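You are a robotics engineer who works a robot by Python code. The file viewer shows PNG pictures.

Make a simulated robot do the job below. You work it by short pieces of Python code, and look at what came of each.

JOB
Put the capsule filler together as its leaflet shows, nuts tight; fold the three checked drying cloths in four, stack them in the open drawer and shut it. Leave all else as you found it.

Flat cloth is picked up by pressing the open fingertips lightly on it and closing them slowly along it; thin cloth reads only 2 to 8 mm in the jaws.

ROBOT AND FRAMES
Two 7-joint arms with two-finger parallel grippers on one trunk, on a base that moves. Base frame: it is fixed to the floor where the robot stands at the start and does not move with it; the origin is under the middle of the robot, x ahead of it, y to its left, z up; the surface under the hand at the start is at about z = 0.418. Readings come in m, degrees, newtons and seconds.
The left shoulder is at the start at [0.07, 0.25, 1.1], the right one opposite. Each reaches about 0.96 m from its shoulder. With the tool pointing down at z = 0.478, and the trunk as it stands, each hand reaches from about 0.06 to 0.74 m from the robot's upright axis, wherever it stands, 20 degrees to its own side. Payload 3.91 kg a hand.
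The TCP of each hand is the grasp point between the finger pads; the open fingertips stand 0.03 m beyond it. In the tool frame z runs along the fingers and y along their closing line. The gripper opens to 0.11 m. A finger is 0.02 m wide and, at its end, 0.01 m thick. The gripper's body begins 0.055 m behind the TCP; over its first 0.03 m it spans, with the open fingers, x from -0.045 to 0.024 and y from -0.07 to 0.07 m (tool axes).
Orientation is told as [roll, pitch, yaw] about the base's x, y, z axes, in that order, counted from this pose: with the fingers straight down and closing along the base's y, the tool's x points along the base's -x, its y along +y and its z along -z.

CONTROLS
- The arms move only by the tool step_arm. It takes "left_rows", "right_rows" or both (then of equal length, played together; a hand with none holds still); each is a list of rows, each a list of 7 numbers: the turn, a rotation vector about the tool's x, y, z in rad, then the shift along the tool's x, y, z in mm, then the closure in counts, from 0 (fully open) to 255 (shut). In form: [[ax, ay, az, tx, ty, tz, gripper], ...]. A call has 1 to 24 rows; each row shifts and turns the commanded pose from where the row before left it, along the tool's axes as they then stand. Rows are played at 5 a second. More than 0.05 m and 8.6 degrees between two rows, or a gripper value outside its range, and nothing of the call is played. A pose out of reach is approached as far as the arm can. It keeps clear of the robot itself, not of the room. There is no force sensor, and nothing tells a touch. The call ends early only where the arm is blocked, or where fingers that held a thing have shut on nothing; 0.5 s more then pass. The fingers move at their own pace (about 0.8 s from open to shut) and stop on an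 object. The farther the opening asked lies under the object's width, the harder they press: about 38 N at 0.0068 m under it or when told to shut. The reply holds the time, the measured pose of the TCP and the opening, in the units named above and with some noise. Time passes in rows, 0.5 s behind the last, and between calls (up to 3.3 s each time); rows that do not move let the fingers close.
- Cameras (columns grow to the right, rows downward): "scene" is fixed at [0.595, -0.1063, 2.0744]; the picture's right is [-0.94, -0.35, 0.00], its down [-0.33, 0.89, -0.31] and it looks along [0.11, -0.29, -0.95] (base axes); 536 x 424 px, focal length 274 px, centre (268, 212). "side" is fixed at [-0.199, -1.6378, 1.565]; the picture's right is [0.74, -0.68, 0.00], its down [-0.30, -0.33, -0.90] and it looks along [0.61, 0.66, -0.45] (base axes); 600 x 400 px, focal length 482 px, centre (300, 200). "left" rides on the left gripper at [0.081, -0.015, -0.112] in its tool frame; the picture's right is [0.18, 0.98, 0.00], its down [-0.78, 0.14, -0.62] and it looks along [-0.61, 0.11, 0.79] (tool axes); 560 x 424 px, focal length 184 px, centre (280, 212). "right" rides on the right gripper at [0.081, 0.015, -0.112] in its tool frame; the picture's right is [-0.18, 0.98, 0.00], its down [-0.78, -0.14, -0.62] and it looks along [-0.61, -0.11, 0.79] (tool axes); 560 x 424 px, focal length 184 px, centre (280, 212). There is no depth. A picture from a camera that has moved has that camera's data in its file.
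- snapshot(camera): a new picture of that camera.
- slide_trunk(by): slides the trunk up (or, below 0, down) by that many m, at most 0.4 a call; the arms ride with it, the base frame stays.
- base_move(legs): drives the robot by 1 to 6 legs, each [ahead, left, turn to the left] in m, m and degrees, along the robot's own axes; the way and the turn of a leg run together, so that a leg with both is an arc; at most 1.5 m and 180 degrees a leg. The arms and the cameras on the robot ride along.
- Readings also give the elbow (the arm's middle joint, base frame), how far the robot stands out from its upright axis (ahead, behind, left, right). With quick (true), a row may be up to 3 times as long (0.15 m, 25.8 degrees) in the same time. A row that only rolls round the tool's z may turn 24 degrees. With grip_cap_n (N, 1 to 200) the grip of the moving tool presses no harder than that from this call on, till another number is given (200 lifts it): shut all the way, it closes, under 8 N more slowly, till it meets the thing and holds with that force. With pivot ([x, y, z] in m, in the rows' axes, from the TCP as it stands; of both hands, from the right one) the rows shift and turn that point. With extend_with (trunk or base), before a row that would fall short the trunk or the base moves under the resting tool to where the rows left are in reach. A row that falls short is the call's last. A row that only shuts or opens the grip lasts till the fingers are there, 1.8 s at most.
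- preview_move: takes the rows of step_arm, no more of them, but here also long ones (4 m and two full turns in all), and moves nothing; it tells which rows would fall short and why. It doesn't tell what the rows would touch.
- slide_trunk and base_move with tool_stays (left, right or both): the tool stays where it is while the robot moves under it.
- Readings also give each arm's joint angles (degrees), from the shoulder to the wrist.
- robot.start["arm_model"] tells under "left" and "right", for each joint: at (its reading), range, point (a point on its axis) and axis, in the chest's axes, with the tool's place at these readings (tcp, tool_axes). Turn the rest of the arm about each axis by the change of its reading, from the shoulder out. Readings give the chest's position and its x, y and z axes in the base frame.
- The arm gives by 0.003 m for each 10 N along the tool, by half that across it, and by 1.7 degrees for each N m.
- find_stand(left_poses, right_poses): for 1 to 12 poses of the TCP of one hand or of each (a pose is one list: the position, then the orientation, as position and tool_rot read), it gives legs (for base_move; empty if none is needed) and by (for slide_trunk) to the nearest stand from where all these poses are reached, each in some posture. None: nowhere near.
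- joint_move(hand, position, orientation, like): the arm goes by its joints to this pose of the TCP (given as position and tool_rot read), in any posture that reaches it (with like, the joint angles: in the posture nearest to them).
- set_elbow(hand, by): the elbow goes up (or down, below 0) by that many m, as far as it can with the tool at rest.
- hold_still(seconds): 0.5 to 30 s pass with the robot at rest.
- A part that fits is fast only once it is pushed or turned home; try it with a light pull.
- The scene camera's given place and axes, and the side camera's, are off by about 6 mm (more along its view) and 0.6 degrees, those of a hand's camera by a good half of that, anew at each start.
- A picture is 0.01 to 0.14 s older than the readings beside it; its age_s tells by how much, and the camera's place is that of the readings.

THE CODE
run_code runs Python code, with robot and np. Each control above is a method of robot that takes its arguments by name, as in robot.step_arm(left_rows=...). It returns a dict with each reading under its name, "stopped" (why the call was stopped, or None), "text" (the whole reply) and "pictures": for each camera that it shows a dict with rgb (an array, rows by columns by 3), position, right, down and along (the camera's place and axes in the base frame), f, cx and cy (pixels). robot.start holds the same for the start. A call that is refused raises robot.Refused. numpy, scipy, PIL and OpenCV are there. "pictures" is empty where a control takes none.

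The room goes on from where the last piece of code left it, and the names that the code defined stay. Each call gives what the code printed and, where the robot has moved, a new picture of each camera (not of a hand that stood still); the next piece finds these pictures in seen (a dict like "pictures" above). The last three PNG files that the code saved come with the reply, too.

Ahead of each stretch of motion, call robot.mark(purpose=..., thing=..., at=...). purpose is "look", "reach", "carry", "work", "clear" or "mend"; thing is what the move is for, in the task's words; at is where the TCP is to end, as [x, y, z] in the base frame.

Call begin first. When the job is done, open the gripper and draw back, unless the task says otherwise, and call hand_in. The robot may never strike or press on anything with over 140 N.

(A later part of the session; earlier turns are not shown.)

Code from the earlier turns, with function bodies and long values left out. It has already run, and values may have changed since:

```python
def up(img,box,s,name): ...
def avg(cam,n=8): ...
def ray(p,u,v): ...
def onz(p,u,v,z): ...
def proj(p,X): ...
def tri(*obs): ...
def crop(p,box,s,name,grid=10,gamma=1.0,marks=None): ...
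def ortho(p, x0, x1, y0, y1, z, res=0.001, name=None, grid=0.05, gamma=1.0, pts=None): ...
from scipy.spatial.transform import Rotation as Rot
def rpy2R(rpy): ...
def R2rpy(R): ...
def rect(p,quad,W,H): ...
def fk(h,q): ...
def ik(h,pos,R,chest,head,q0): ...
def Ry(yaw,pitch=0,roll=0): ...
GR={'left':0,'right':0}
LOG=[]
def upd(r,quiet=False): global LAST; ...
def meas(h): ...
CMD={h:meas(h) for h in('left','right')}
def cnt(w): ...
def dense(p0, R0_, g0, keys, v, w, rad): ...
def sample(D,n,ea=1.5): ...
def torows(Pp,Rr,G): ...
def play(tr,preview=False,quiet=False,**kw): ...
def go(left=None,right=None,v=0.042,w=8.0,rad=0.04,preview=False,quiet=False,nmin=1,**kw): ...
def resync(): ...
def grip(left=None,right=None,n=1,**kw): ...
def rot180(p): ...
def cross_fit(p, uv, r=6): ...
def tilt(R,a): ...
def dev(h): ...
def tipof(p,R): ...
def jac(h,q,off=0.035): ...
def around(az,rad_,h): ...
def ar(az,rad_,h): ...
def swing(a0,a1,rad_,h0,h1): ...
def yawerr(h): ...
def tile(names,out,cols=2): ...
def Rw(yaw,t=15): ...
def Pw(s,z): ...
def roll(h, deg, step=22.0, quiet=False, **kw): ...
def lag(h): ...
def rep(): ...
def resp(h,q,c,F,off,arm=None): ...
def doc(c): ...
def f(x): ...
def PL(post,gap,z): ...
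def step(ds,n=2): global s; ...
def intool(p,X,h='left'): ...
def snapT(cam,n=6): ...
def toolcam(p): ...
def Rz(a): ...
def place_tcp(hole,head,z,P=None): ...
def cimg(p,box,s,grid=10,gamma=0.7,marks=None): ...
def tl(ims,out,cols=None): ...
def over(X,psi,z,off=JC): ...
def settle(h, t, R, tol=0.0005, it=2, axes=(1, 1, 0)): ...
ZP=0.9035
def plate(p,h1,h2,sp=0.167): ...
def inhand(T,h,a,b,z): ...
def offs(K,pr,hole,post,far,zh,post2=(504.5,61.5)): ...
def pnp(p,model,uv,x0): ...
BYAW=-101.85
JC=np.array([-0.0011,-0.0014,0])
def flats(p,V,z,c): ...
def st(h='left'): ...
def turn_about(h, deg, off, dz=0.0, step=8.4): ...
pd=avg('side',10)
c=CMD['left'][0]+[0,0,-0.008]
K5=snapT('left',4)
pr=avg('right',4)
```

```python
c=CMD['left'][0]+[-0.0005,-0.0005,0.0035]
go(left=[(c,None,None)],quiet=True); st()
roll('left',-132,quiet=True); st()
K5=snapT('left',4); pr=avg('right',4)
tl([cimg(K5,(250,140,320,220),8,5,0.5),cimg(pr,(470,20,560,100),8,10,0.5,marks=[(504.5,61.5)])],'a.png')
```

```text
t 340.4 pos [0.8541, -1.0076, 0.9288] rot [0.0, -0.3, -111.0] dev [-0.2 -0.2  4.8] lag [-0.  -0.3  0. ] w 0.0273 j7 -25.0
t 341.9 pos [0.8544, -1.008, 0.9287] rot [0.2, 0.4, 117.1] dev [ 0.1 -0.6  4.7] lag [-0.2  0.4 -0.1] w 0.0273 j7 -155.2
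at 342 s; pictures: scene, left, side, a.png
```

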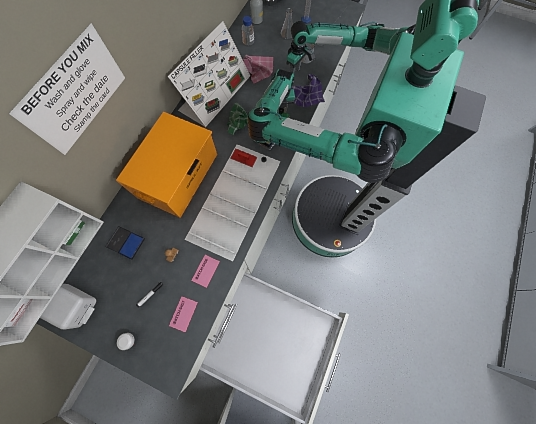

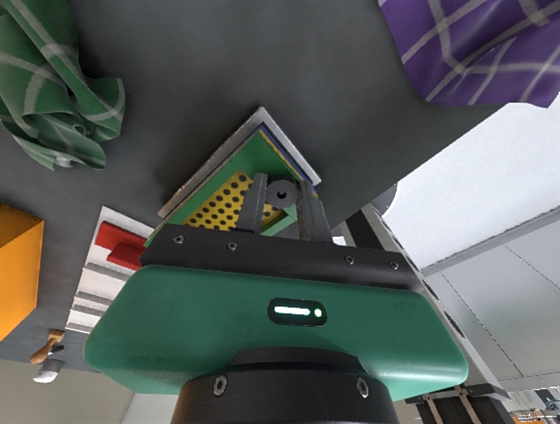

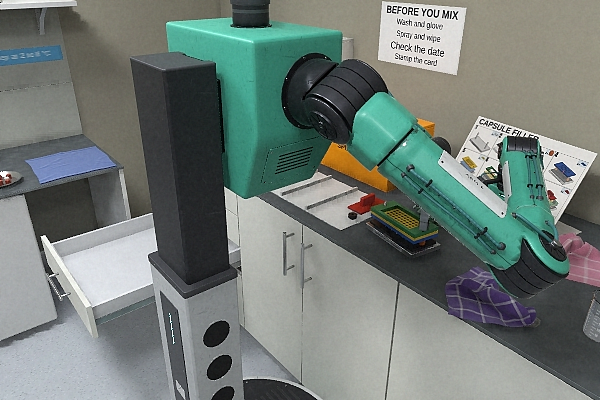

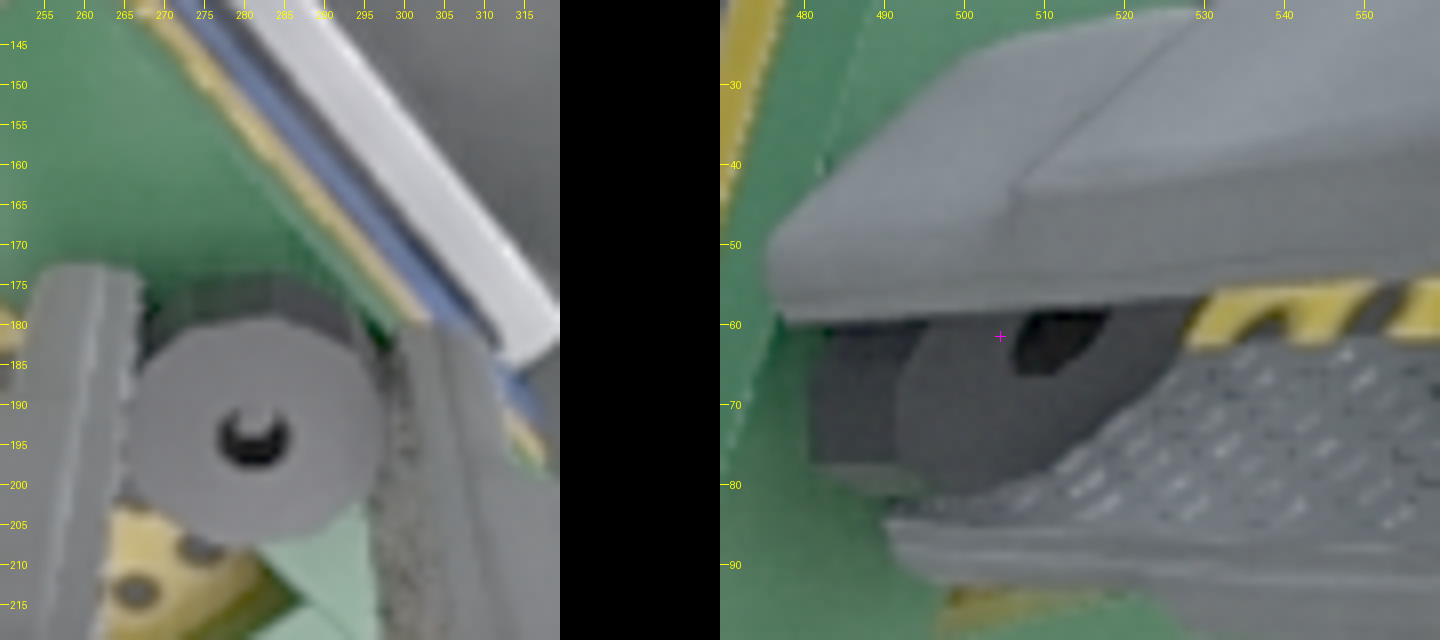

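```python
OPEN=cnt(0.040); SHUT=cnt(0.015)
def rows_call(h,rows,quiet=True,**kw):
    p,R=CMD[h]
    r=robot.step_arm(**{h+'_rows':[[float(x) for x in w] for w in rows]},**kw)
    for w in rows:
        p=p+R@np.array(w[3:6])/1000; R=R@Rot.from_rotvec(w[:3]).as_matrix()
    CMD[h]=(p,R); GR[h]=rows[-1][6]; upd(r,quiet)
    if r['stopped']: print('STOPPED',r['text']); resync()
    return r
def rolls(deg,g,step=23.5):
    n=int(np.ceil(abs(deg)/step)); return [[0,0,-np.radians(deg)/n,0,0,0,g]]*n
def rewind(deg,up):
    return rows_call('left',[[0,0,0,0,0,-up,SHUT],[0,0,0,0,0,0,OPEN]]+rolls(deg,OPEN)+[[0,0,0,0,0,0,OPEN],[0,0,0,0,0,0,SHUT]])
rewind(324,4.5); st()
rows_call('left',[[0,0,0,0,0,4.0,SHUT]]+rolls(-162,SHUT)); st()
K5=snapT('left',4); pr=avg('right',4)
tl([cimg(K5,(250,140,320,220),8,5,0.5),cimg(pr,(470,20,560,100),8,10,0.5,marks=[(504.5,61.5)])],'a.png')
```

```text
t 346.7 pos [0.8539, -1.0058, 0.928] rot [0.1, 0.3, 81.0] dev [-0.4  1.6 -0.5] lag [-0.1  0.3  0. ] w 0.0279 j7 159.7
t 348.8 pos [0.8544, -1.0099, 0.9278] rot [-0.4, -0.5, -81.0] dev [ 0.1 -2.5  3.3] lag [ 0.4 -0.5  0. ] w 0.0279 j7 4.3
at 349 s; pictures: scene, left, side, a.png
```

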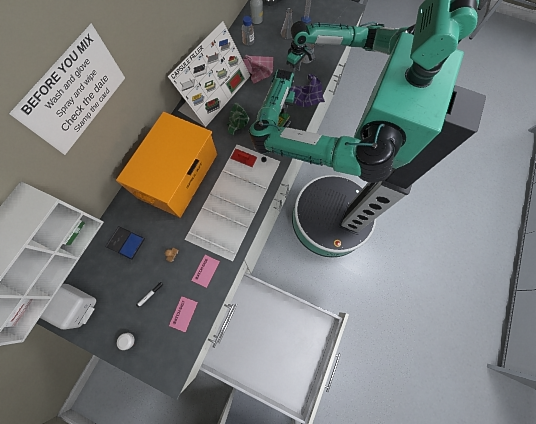

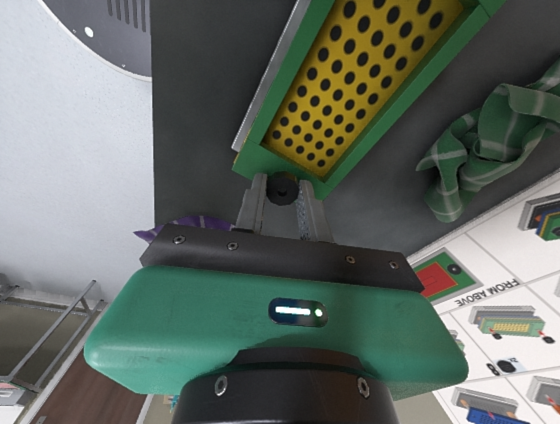

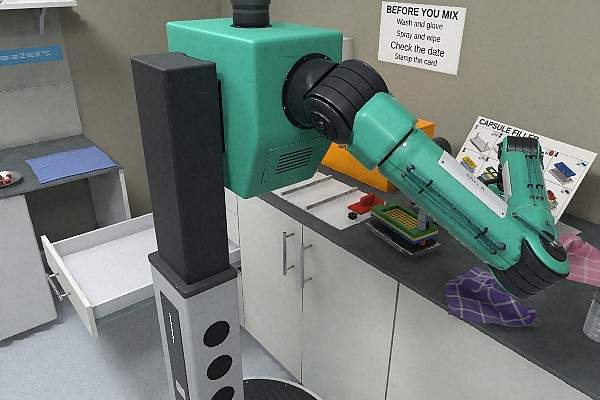

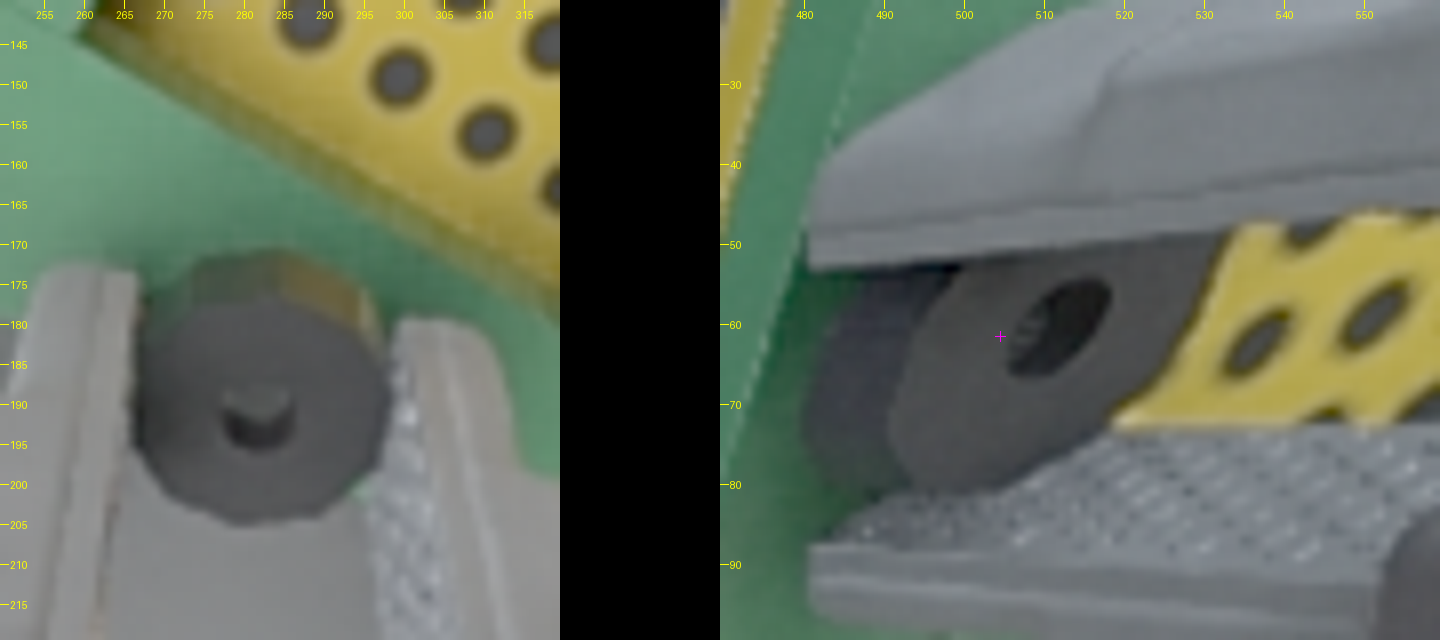

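```python
RA=pr
rows_call('left',rolls(-162,SHUT)); st()
K5=snapT('left',6); pr=avg('right',8)
tl([cimg(K5,(262,170,302,210),14,5,0.5),cimg(RA,(495,45,535,85),14,5,0.5),cimg(pr,(495,45,535,85),14,5,0.5)],'a.png')
pd=avg('side',12); crop(pd,(400,200,450,250),16,'b.png',grid=5,gamma=0.7)
```

```text
t 350.5 pos [0.8535, -1.0065, 0.9277] rot [0.3, 0.0, 117.2] dev [-0.8  0.9  3.2] lag [-0.3  0.  -0.2] w 0.0276 j7 -155.2
at 351 s; pictures: scene, left, side, a.png, b.png
```

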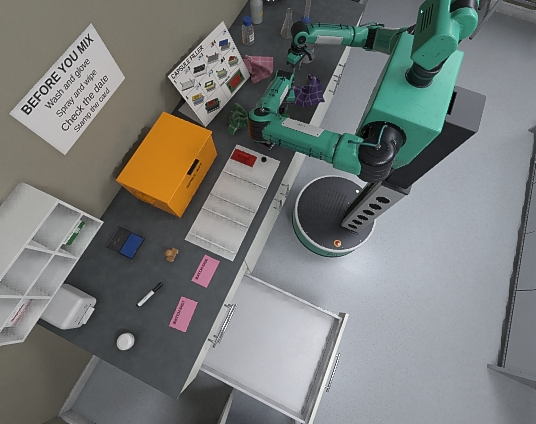

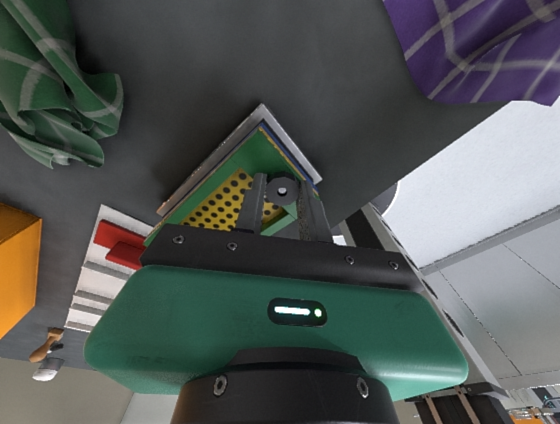

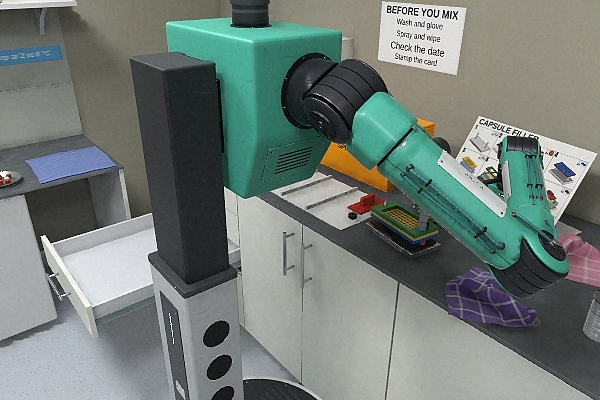

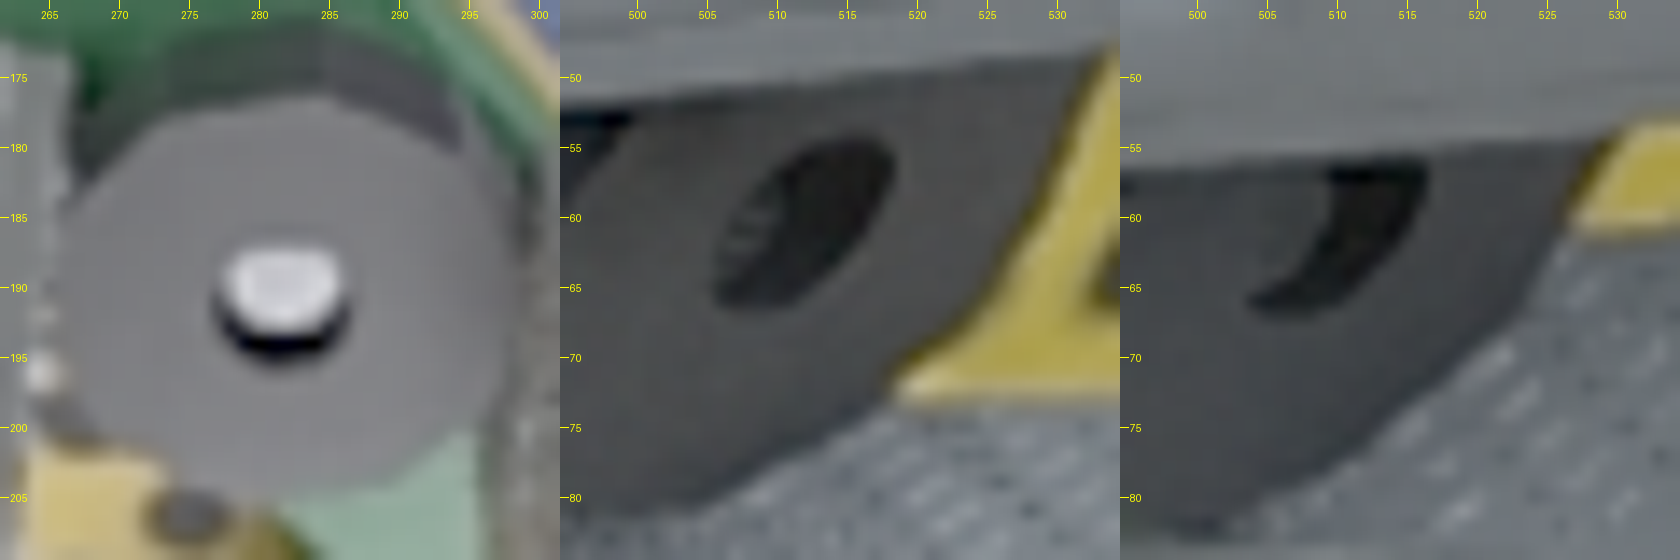

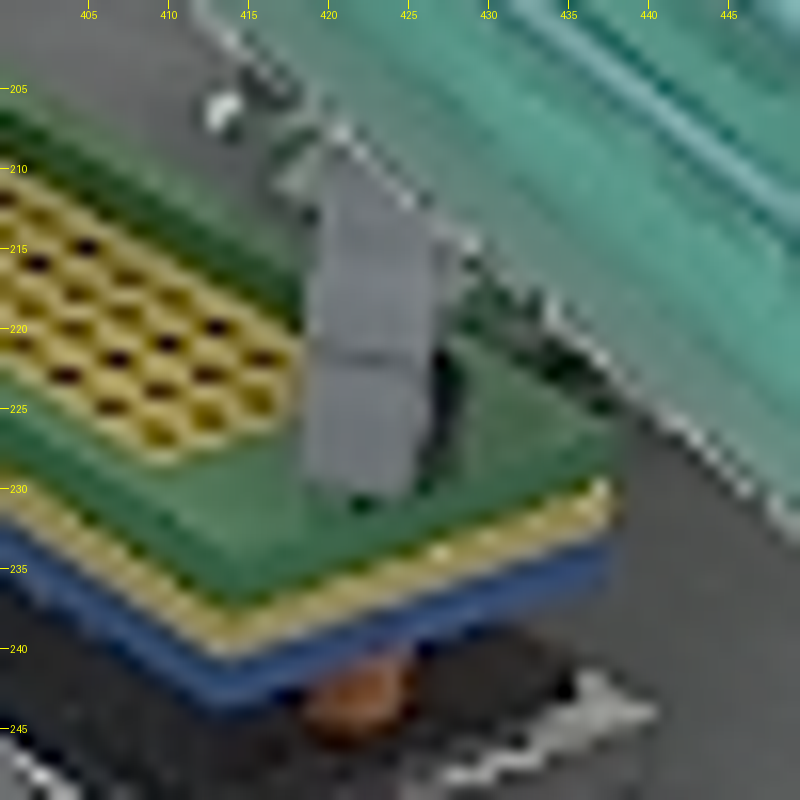

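```python
off=np.array([0.859-0.8545,-1.0136+1.0081,0])
T=np.array([0.8544,-1.0099,0])+off
for sy,uv in ((1,(480.5,53)),(-1,(480.5,87))):
    X=T+Rz(99)@[-0.01,sy*0.0139,0]
    print(X,[(z,onz(RA,*uv,z)[:2].round(4)) for z in (0.886,0.890,0.894,0.898)])
crop(RA,(465,35,535,100),14,'a.png',grid=5,gamma=0.5)
crop(pr,(465,35,535,100),14,'b.png',grid=5,gamma=0.5)
```

```text
[ 0.8467 -1.0275  0.    ] [(0.886, array([ 0.8492, -1.0204])), (0.89, array([ 0.848 , -1.0235])), (0.894, array([ 0.8468, -1.0266])), (0.898, array([ 0.8455, -1.0297]))]
[ 0.8742 -1.0231  0.    ] [(0.886, array([ 0.879, -1.016])), (0.89, array([ 0.8773, -1.0192])), (0.894, array([ 0.8755, -1.0223])), (0.898, array([ 0.8737, -1.0255]))]
at 351 s; pictures: a.png, b.png
```

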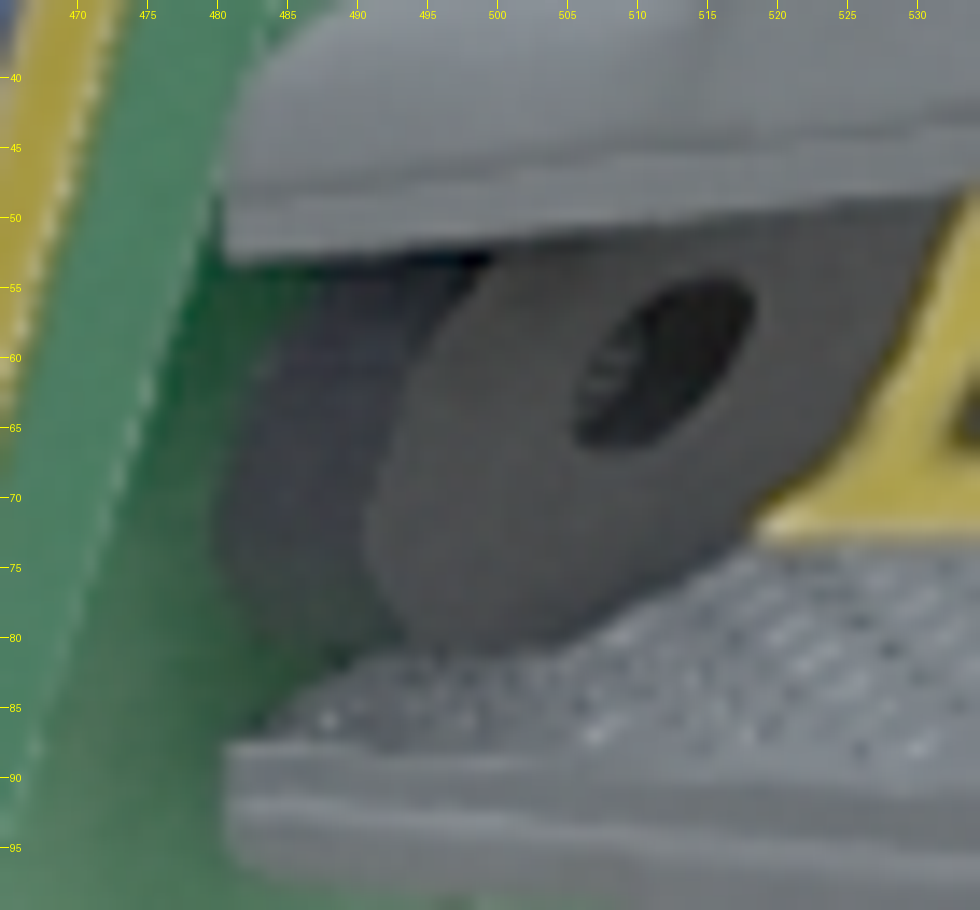

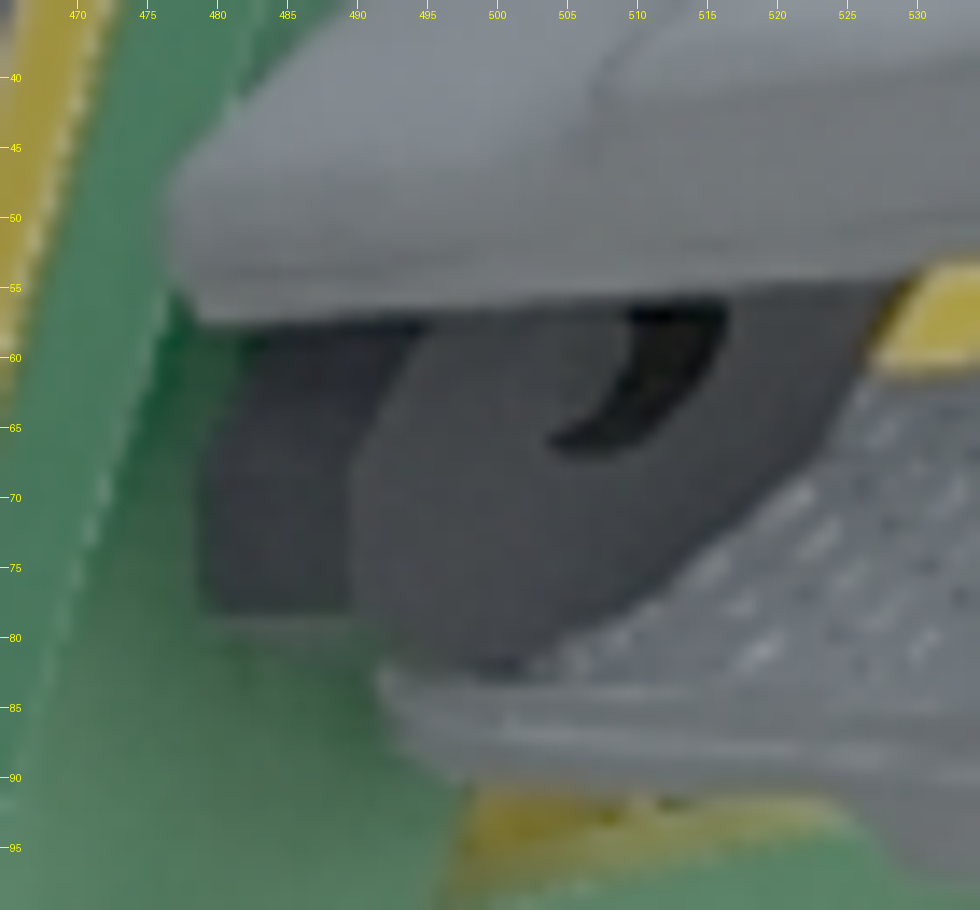

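```python
rows_call('left',[[0,0,0,0,0,-4,SHUT],[0,0,0,0,0,-3.5,SHUT]]); st()
K6=snapT('left',6); pr2=avg('right',6)
tl([cimg(K6,(262,170,302,210),14,5,0.5),cimg(pr2,(495,45,535,85),14,5,0.5)],'a.png')
for l in LOG[-12:]: print(l['time_s'],l['left_position'],l['left_joint angles'],l['left_elbow'])
```

```text
t 351.4 pos [0.8551, -1.0062, 0.9285] rot [0.4, 0.1, 117.2] dev [ 0.8  1.2 -3.5] lag [-0.4  0.1 -0.2] w 0.0276 j7 -155.1
333.4 [0.8532, -1.0102, 0.939] [66.8, -0.2, -94.1, 77.9, 68.0, -81.5, 48.5] [0.7969, -0.647, 1.1921]
334.7 [0.8528, -1.005, 0.9409] [66.9, 0.7, -93.9, 79.4, 67.9, -81.8, 48.9] [0.798, -0.64, 1.1921]
335.9 [0.8512, -1.0061, 0.9387] [66.6, 0.4, -94.0, 78.8, 67.6, -81.6, 48.7] [0.797, -0.6421, 1.191]
338.2 [0.8544, -1.0069, 0.9329] [71.6, 0.0, -100.9, 78.6, 73.6, -75.4, -24.6] [0.809, -0.6461, 1.2189]
339.1 [0.8541, -1.0076, 0.9288] [71.3, -0.4, -101.2, 77.9, 73.4, -75.4, -24.8] [0.808, -0.649, 1.218]
339.9 [0.8541, -1.0076, 0.9288] [71.1, -0.6, -101.1, 77.4, 73.4, -75.4, -25.1] [0.807, -0.6501, 1.217]
340.4 [0.8541, -1.0076, 0.9288] [71.2, -0.5, -101.1, 77.6, 73.4, -75.5, -25.0] [0.8069, -0.6493, 1.217]
341.9 [0.8544, -1.008, 0.9287] [77.0, -2.1, -109.1, 77.7, 80.4, -68.9, -155.2] [0.8169, -0.6601, 1.2538]
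346.7 [0.8539, -1.0058, 0.928] [55.5, 0.0, -80.4, 78.0, 54.3, -90.5, 159.7] [0.7621, -0.6431, 1.126]
348.8 [0.8544, -1.0099, 0.9278] [69.6, -0.4, -99.1, 77.4, 71.8, -76.7, 4.3] [0.804, -0.6478, 1.2069]
350.5 [0.8535, -1.0065, 0.9277] [77.1, -2.2, -109.4, 77.6, 80.9, -68.9, -155.2] [0.8168, -0.661, 1.2551]
351.4 [0.8551, -1.0062, 0.9285] [77.3, -1.9, -109.2, 78.1, 80.8, -68.9, -155.1] [0.8171, -0.659, 1.255]
at 351 s; pictures: scene, side, a.png
```

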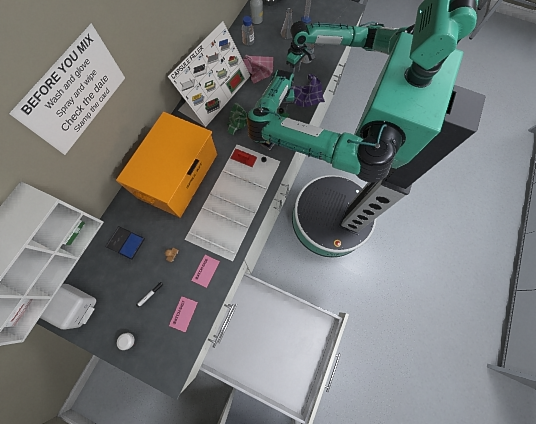

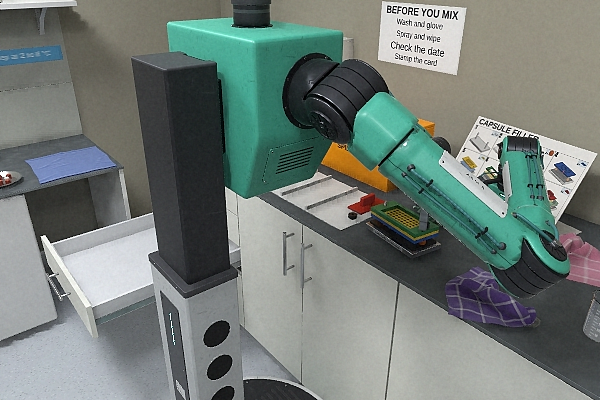

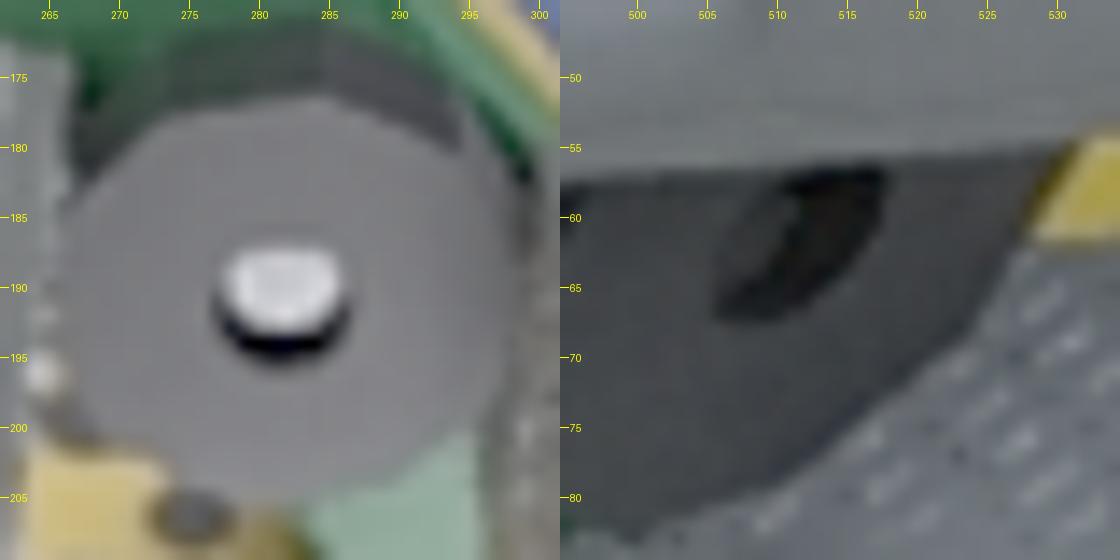

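```python
go(left=[(np.array([0.8541,-1.0088,0.9275]),None,None)],quiet=True)
def rewind(deg):
    return rows_call('left',[[0,0,0,0,0,0,OPEN]]+rolls(deg,OPEN)+[[0,0,0,0,0,0,OPEN],[0,0,0,0,0,0,SHUT]])
rewind(324); st()
K4=snapT('left',4); RB=avg('right',4)
rows_call('left',[[0,0,0,0,0,2.0,SHUT]]+rolls(-324,SHUT)); st()
K5=snapT('left',6); pr=avg('right',6)
tl([cimg(K4,(262,170,302,210),10,5,0.5),cimg(RB,(470,40,535,95),8,5,0.5),cimg(K5,(262,170,302,210),10,5,0.5),cimg(pr,(470,40,535,95),8,5,0.5)],'a.png',2)
```

```text
t 356.2 pos [0.8546, -1.0073, 0.9268] rot [0.1, 0.0, 81.0] dev [ 0.5  1.5 -0.7] lag [-0.1  0.  -0. ] w 0.0276 j7 160.3
t 359.8 pos [0.8547, -1.0077, 0.9265] rot [0.2, 0.1, 116.8] dev [0.6 1.1 1. ] lag [-0.2  0.1  0.2] w 0.0276 j7 -155.6
at 360 s; pictures: scene, side, a.png
```

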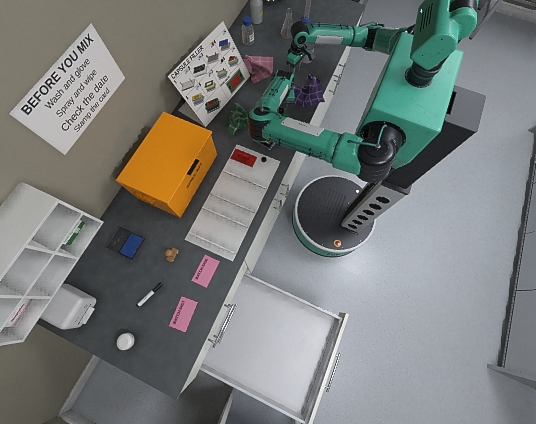

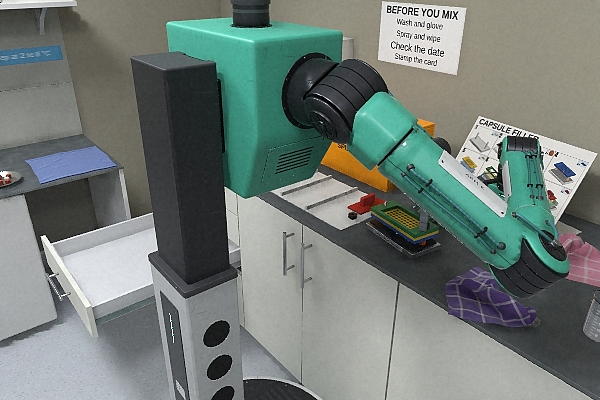

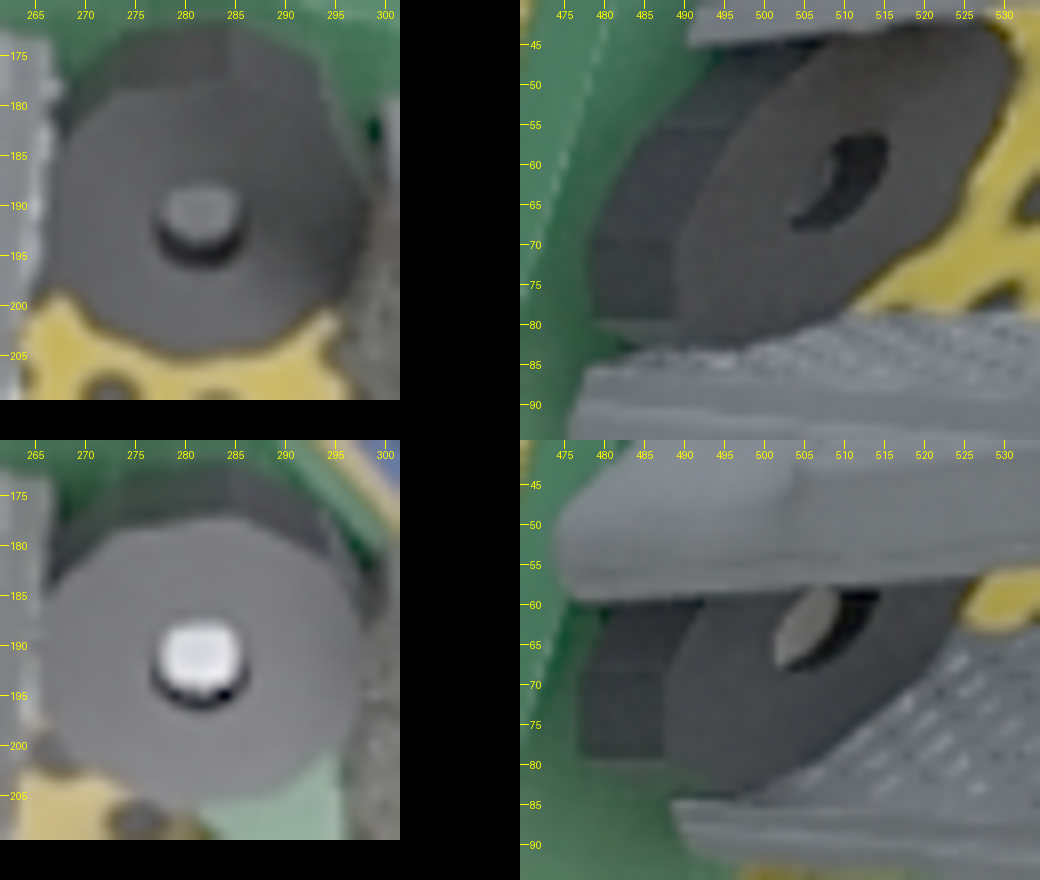

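```python
PR2=np.array([0.8589,-1.0134])
def hz(p,uv,xy):
    zs=np.arange(0.88,0.93,0.0001); return zs[np.argmin([np.linalg.norm(onz(p,*uv,z)[:2]-xy) for z in zs])]
zt=hz(RB,(509.3,62.2),PR2); V=onz(RB,489,70.5,zt); print(zt,onz(RB,509.3,62.2,zt),V,np.linalg.norm(V[:2]-PR2),'bottom',hz(RB,(477.8,70.3),V[:2]))
crop(RB,(470,45,520,90),20,'a.png',grid=5,gamma=0.45)
```

```text
0.907299999999997 [ 0.86   -1.0139  0.9073] [ 0.8593 -1.0279  0.9073] 0.014522228196893137 bottom 0.8961999999999982
at 360 s; pictures: a.png
```

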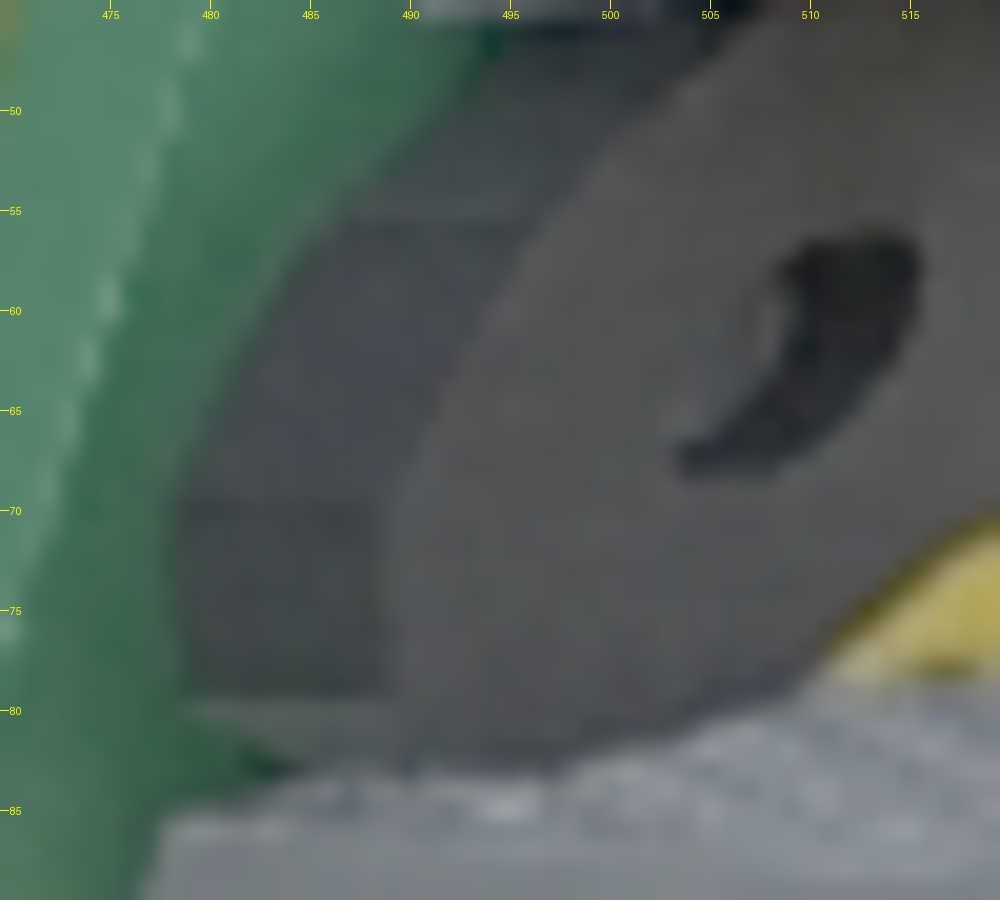

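```python
axv=Rz(BYAW)@[1,0,0]
print([(z,((onz(RB,475,59.3,z)[:2]-PR2)@axv[:2]*1000).round(1)) for z in (0.888,0.890,0.892)])
for k in range(2):
    dz=(CMD['left'][0][2]-0.9268)*1000
    rows_call('left',[[0,0,0,0,0,dz,OPEN],[0,0,0,0,0,0,OPEN]]+rolls(324,OPEN)+[[0,0,0,0,0,0,OPEN],[0,0,0,0,0,0,SHUT]]); st()
    RB=avg('right',4)
    rows_call('left',[[0,0,0,0,0,1.0,SHUT]]+rolls(-324,SHUT)); st()
K5=snapT('left',6); pr=avg('right',6)
tl([cimg(RB,(470,40,535,95),8,5,0.5),cimg(K5,(262,170,302,210),10,5,0.5),cimg(pr,(470,40,535,95),8,5,0.5)],'a.png',3)
```

```text
[(0.888, np.float64(13.0)), (0.89, np.float64(14.6)), (0.892, np.float64(16.2))]
t 363.9 pos [0.8542, -1.0073, 0.9263] rot [-0.2, -0.1, 81.2] dev [ 0.1  1.5 -0.5] lag [ 0.2 -0.1 -0.2] w 0.0264 j7 161.2
t 367.4 pos [0.8545, -1.0078, 0.926] rot [0.2, -0.1, 117.6] dev [0.4 1.  0.2] lag [-0.2 -0.1 -0.6] w 0.0261 j7 -154.8
t 371.8 pos [0.8544, -1.0069, 0.9266] rot [0.2, 0.2, 81.0] dev [ 0.3  1.9 -0.2] lag [-0.2  0.2  0. ] w 0.0267 j7 160.8
t 375.3 pos [0.851, -1.0109, 0.9252] rot [0.4, 0.3, 117.5] dev [-3.1 -2.1 -0.6] lag [-0.4  0.3 -0.5] w 0.0276 j7 -154.5
at 375 s; pictures: scene, left, side, a.png
```

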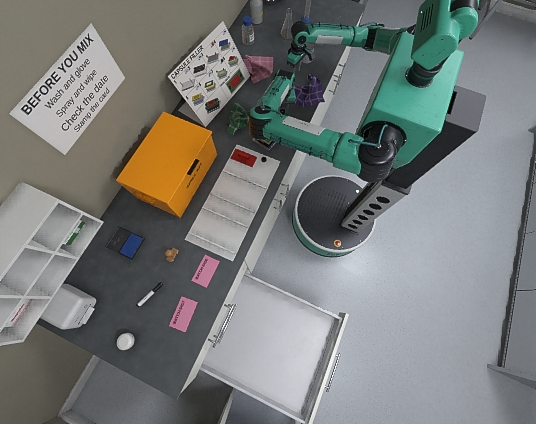

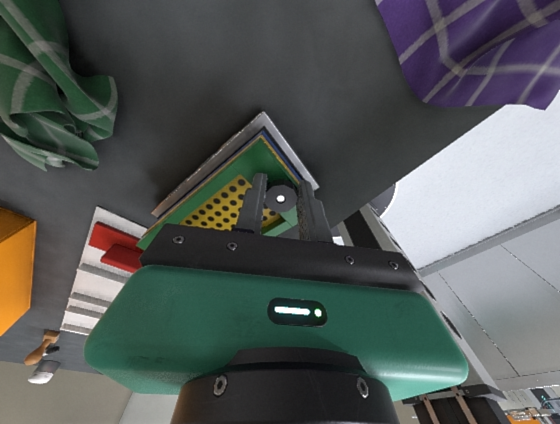

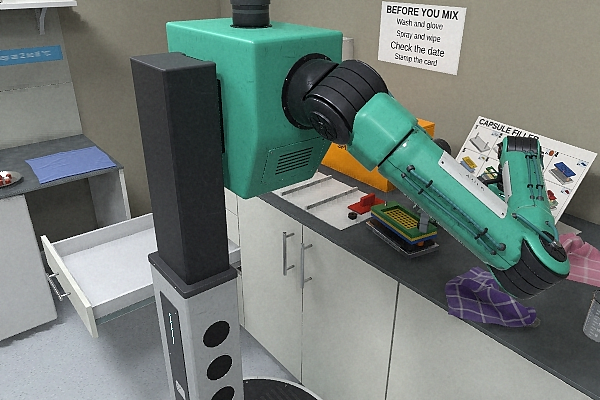

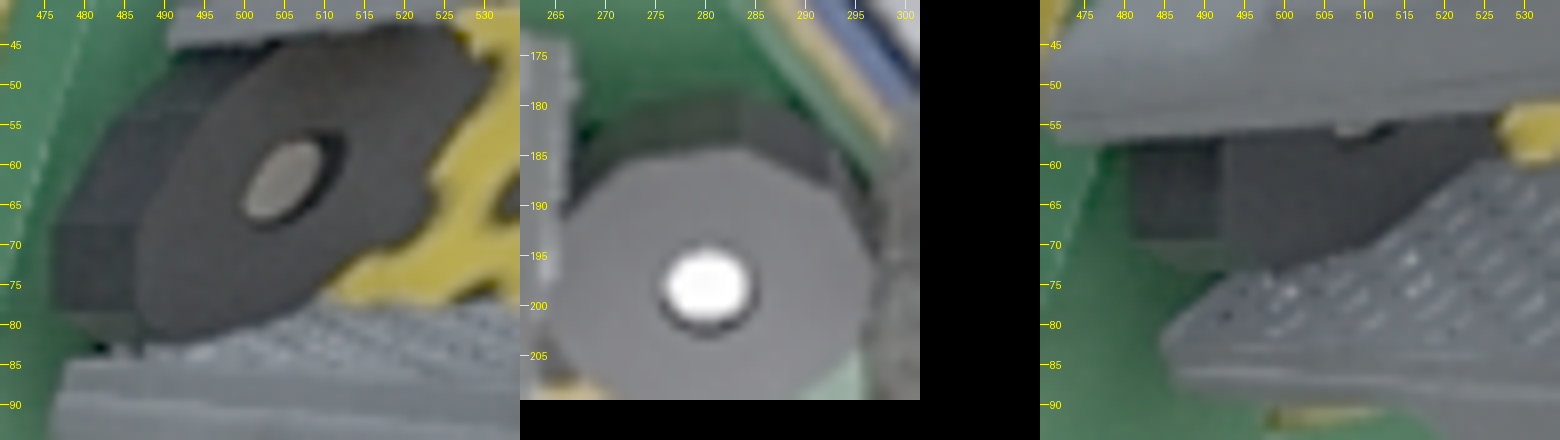

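```python
crop(pr,(400,0,560,140),7,'a.png',grid=10,gamma=0.6)
ortho(K5,0.76,0.98,-1.08,-0.80,0.833,0.0003,'b.png',grid=0.02,gamma=0.7)
pd=avg('side',12); crop(pd,(365,195,450,265),12,'c.png',grid=10,gamma=0.7)
```

```text
at 375 s; pictures: a.png, b.png, c.png
```

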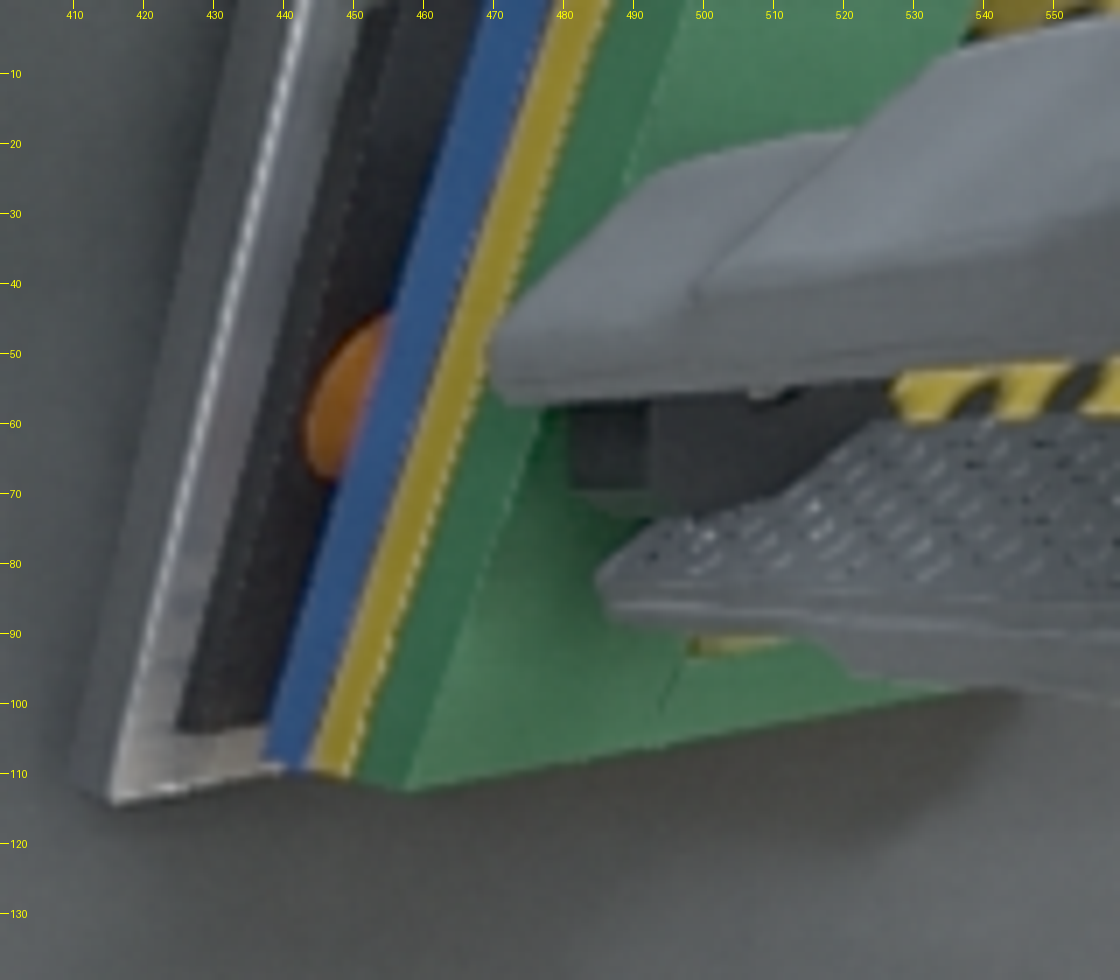

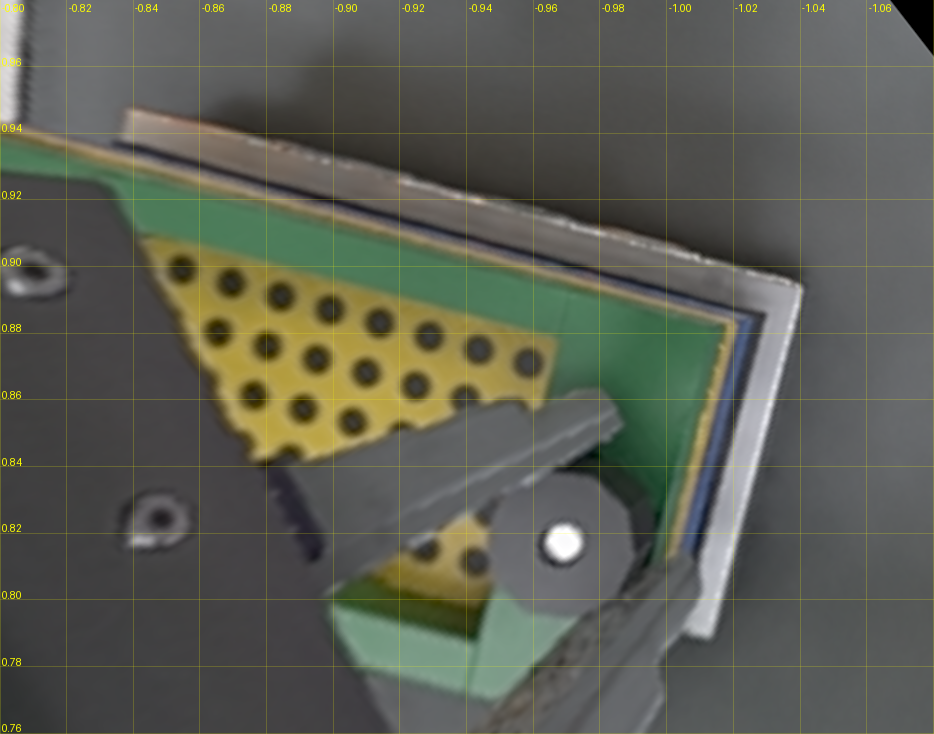

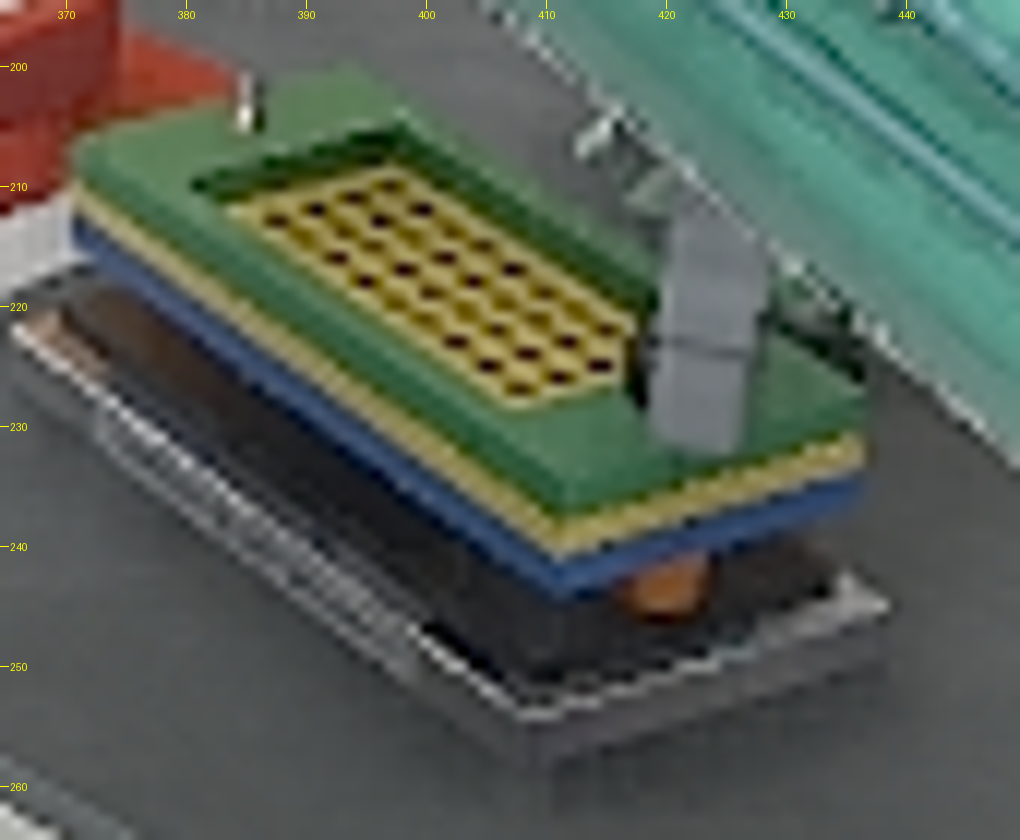

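```python
N=onz(K5,280.2,198.3,0.9035)-Rz(117.5+180)@JC; print(N)
grip(left=OPEN)
go(left=[(np.array([N[0]-0.0004,N[1]-0.0013,0.930]),None,None)],quiet=True)
rows_call('left',rolls(324,OPEN)); st()
K4=snapT('left',6); RB=avg('right',6)
tl([cimg(K4,(255,165,310,220),12,5,0.5),cimg(RB,(470,30,535,85),12,5,0.5)],'a.png')
```

```text
[ 0.8482 -1.0056  0.9035]
t 376.2 stopped None
  left [0.8544, -1.0066, 0.9253] [-0.1, 0.2, 116.9] 0.0405 [77.9, -2.5, -110.7, 77.7, 81.3, -67.7, -155.0]
  right [0.8582, -1.2211, 0.9902] [0.2, 0.3, -15.0] 0.0405 [30.8, 47.5, -35.2, 105.2, 56.3, -101.8, 46.6]
t 380.2 pos [0.8482, -1.0051, 0.9295] rot [0.2, 0.3, 81.0] dev [ 0.4  1.8 -0.5] lag [-0.2  0.3  0. ] w 0.0405 j7 161.9
at 380 s; pictures: scene, left, side, a.png
```

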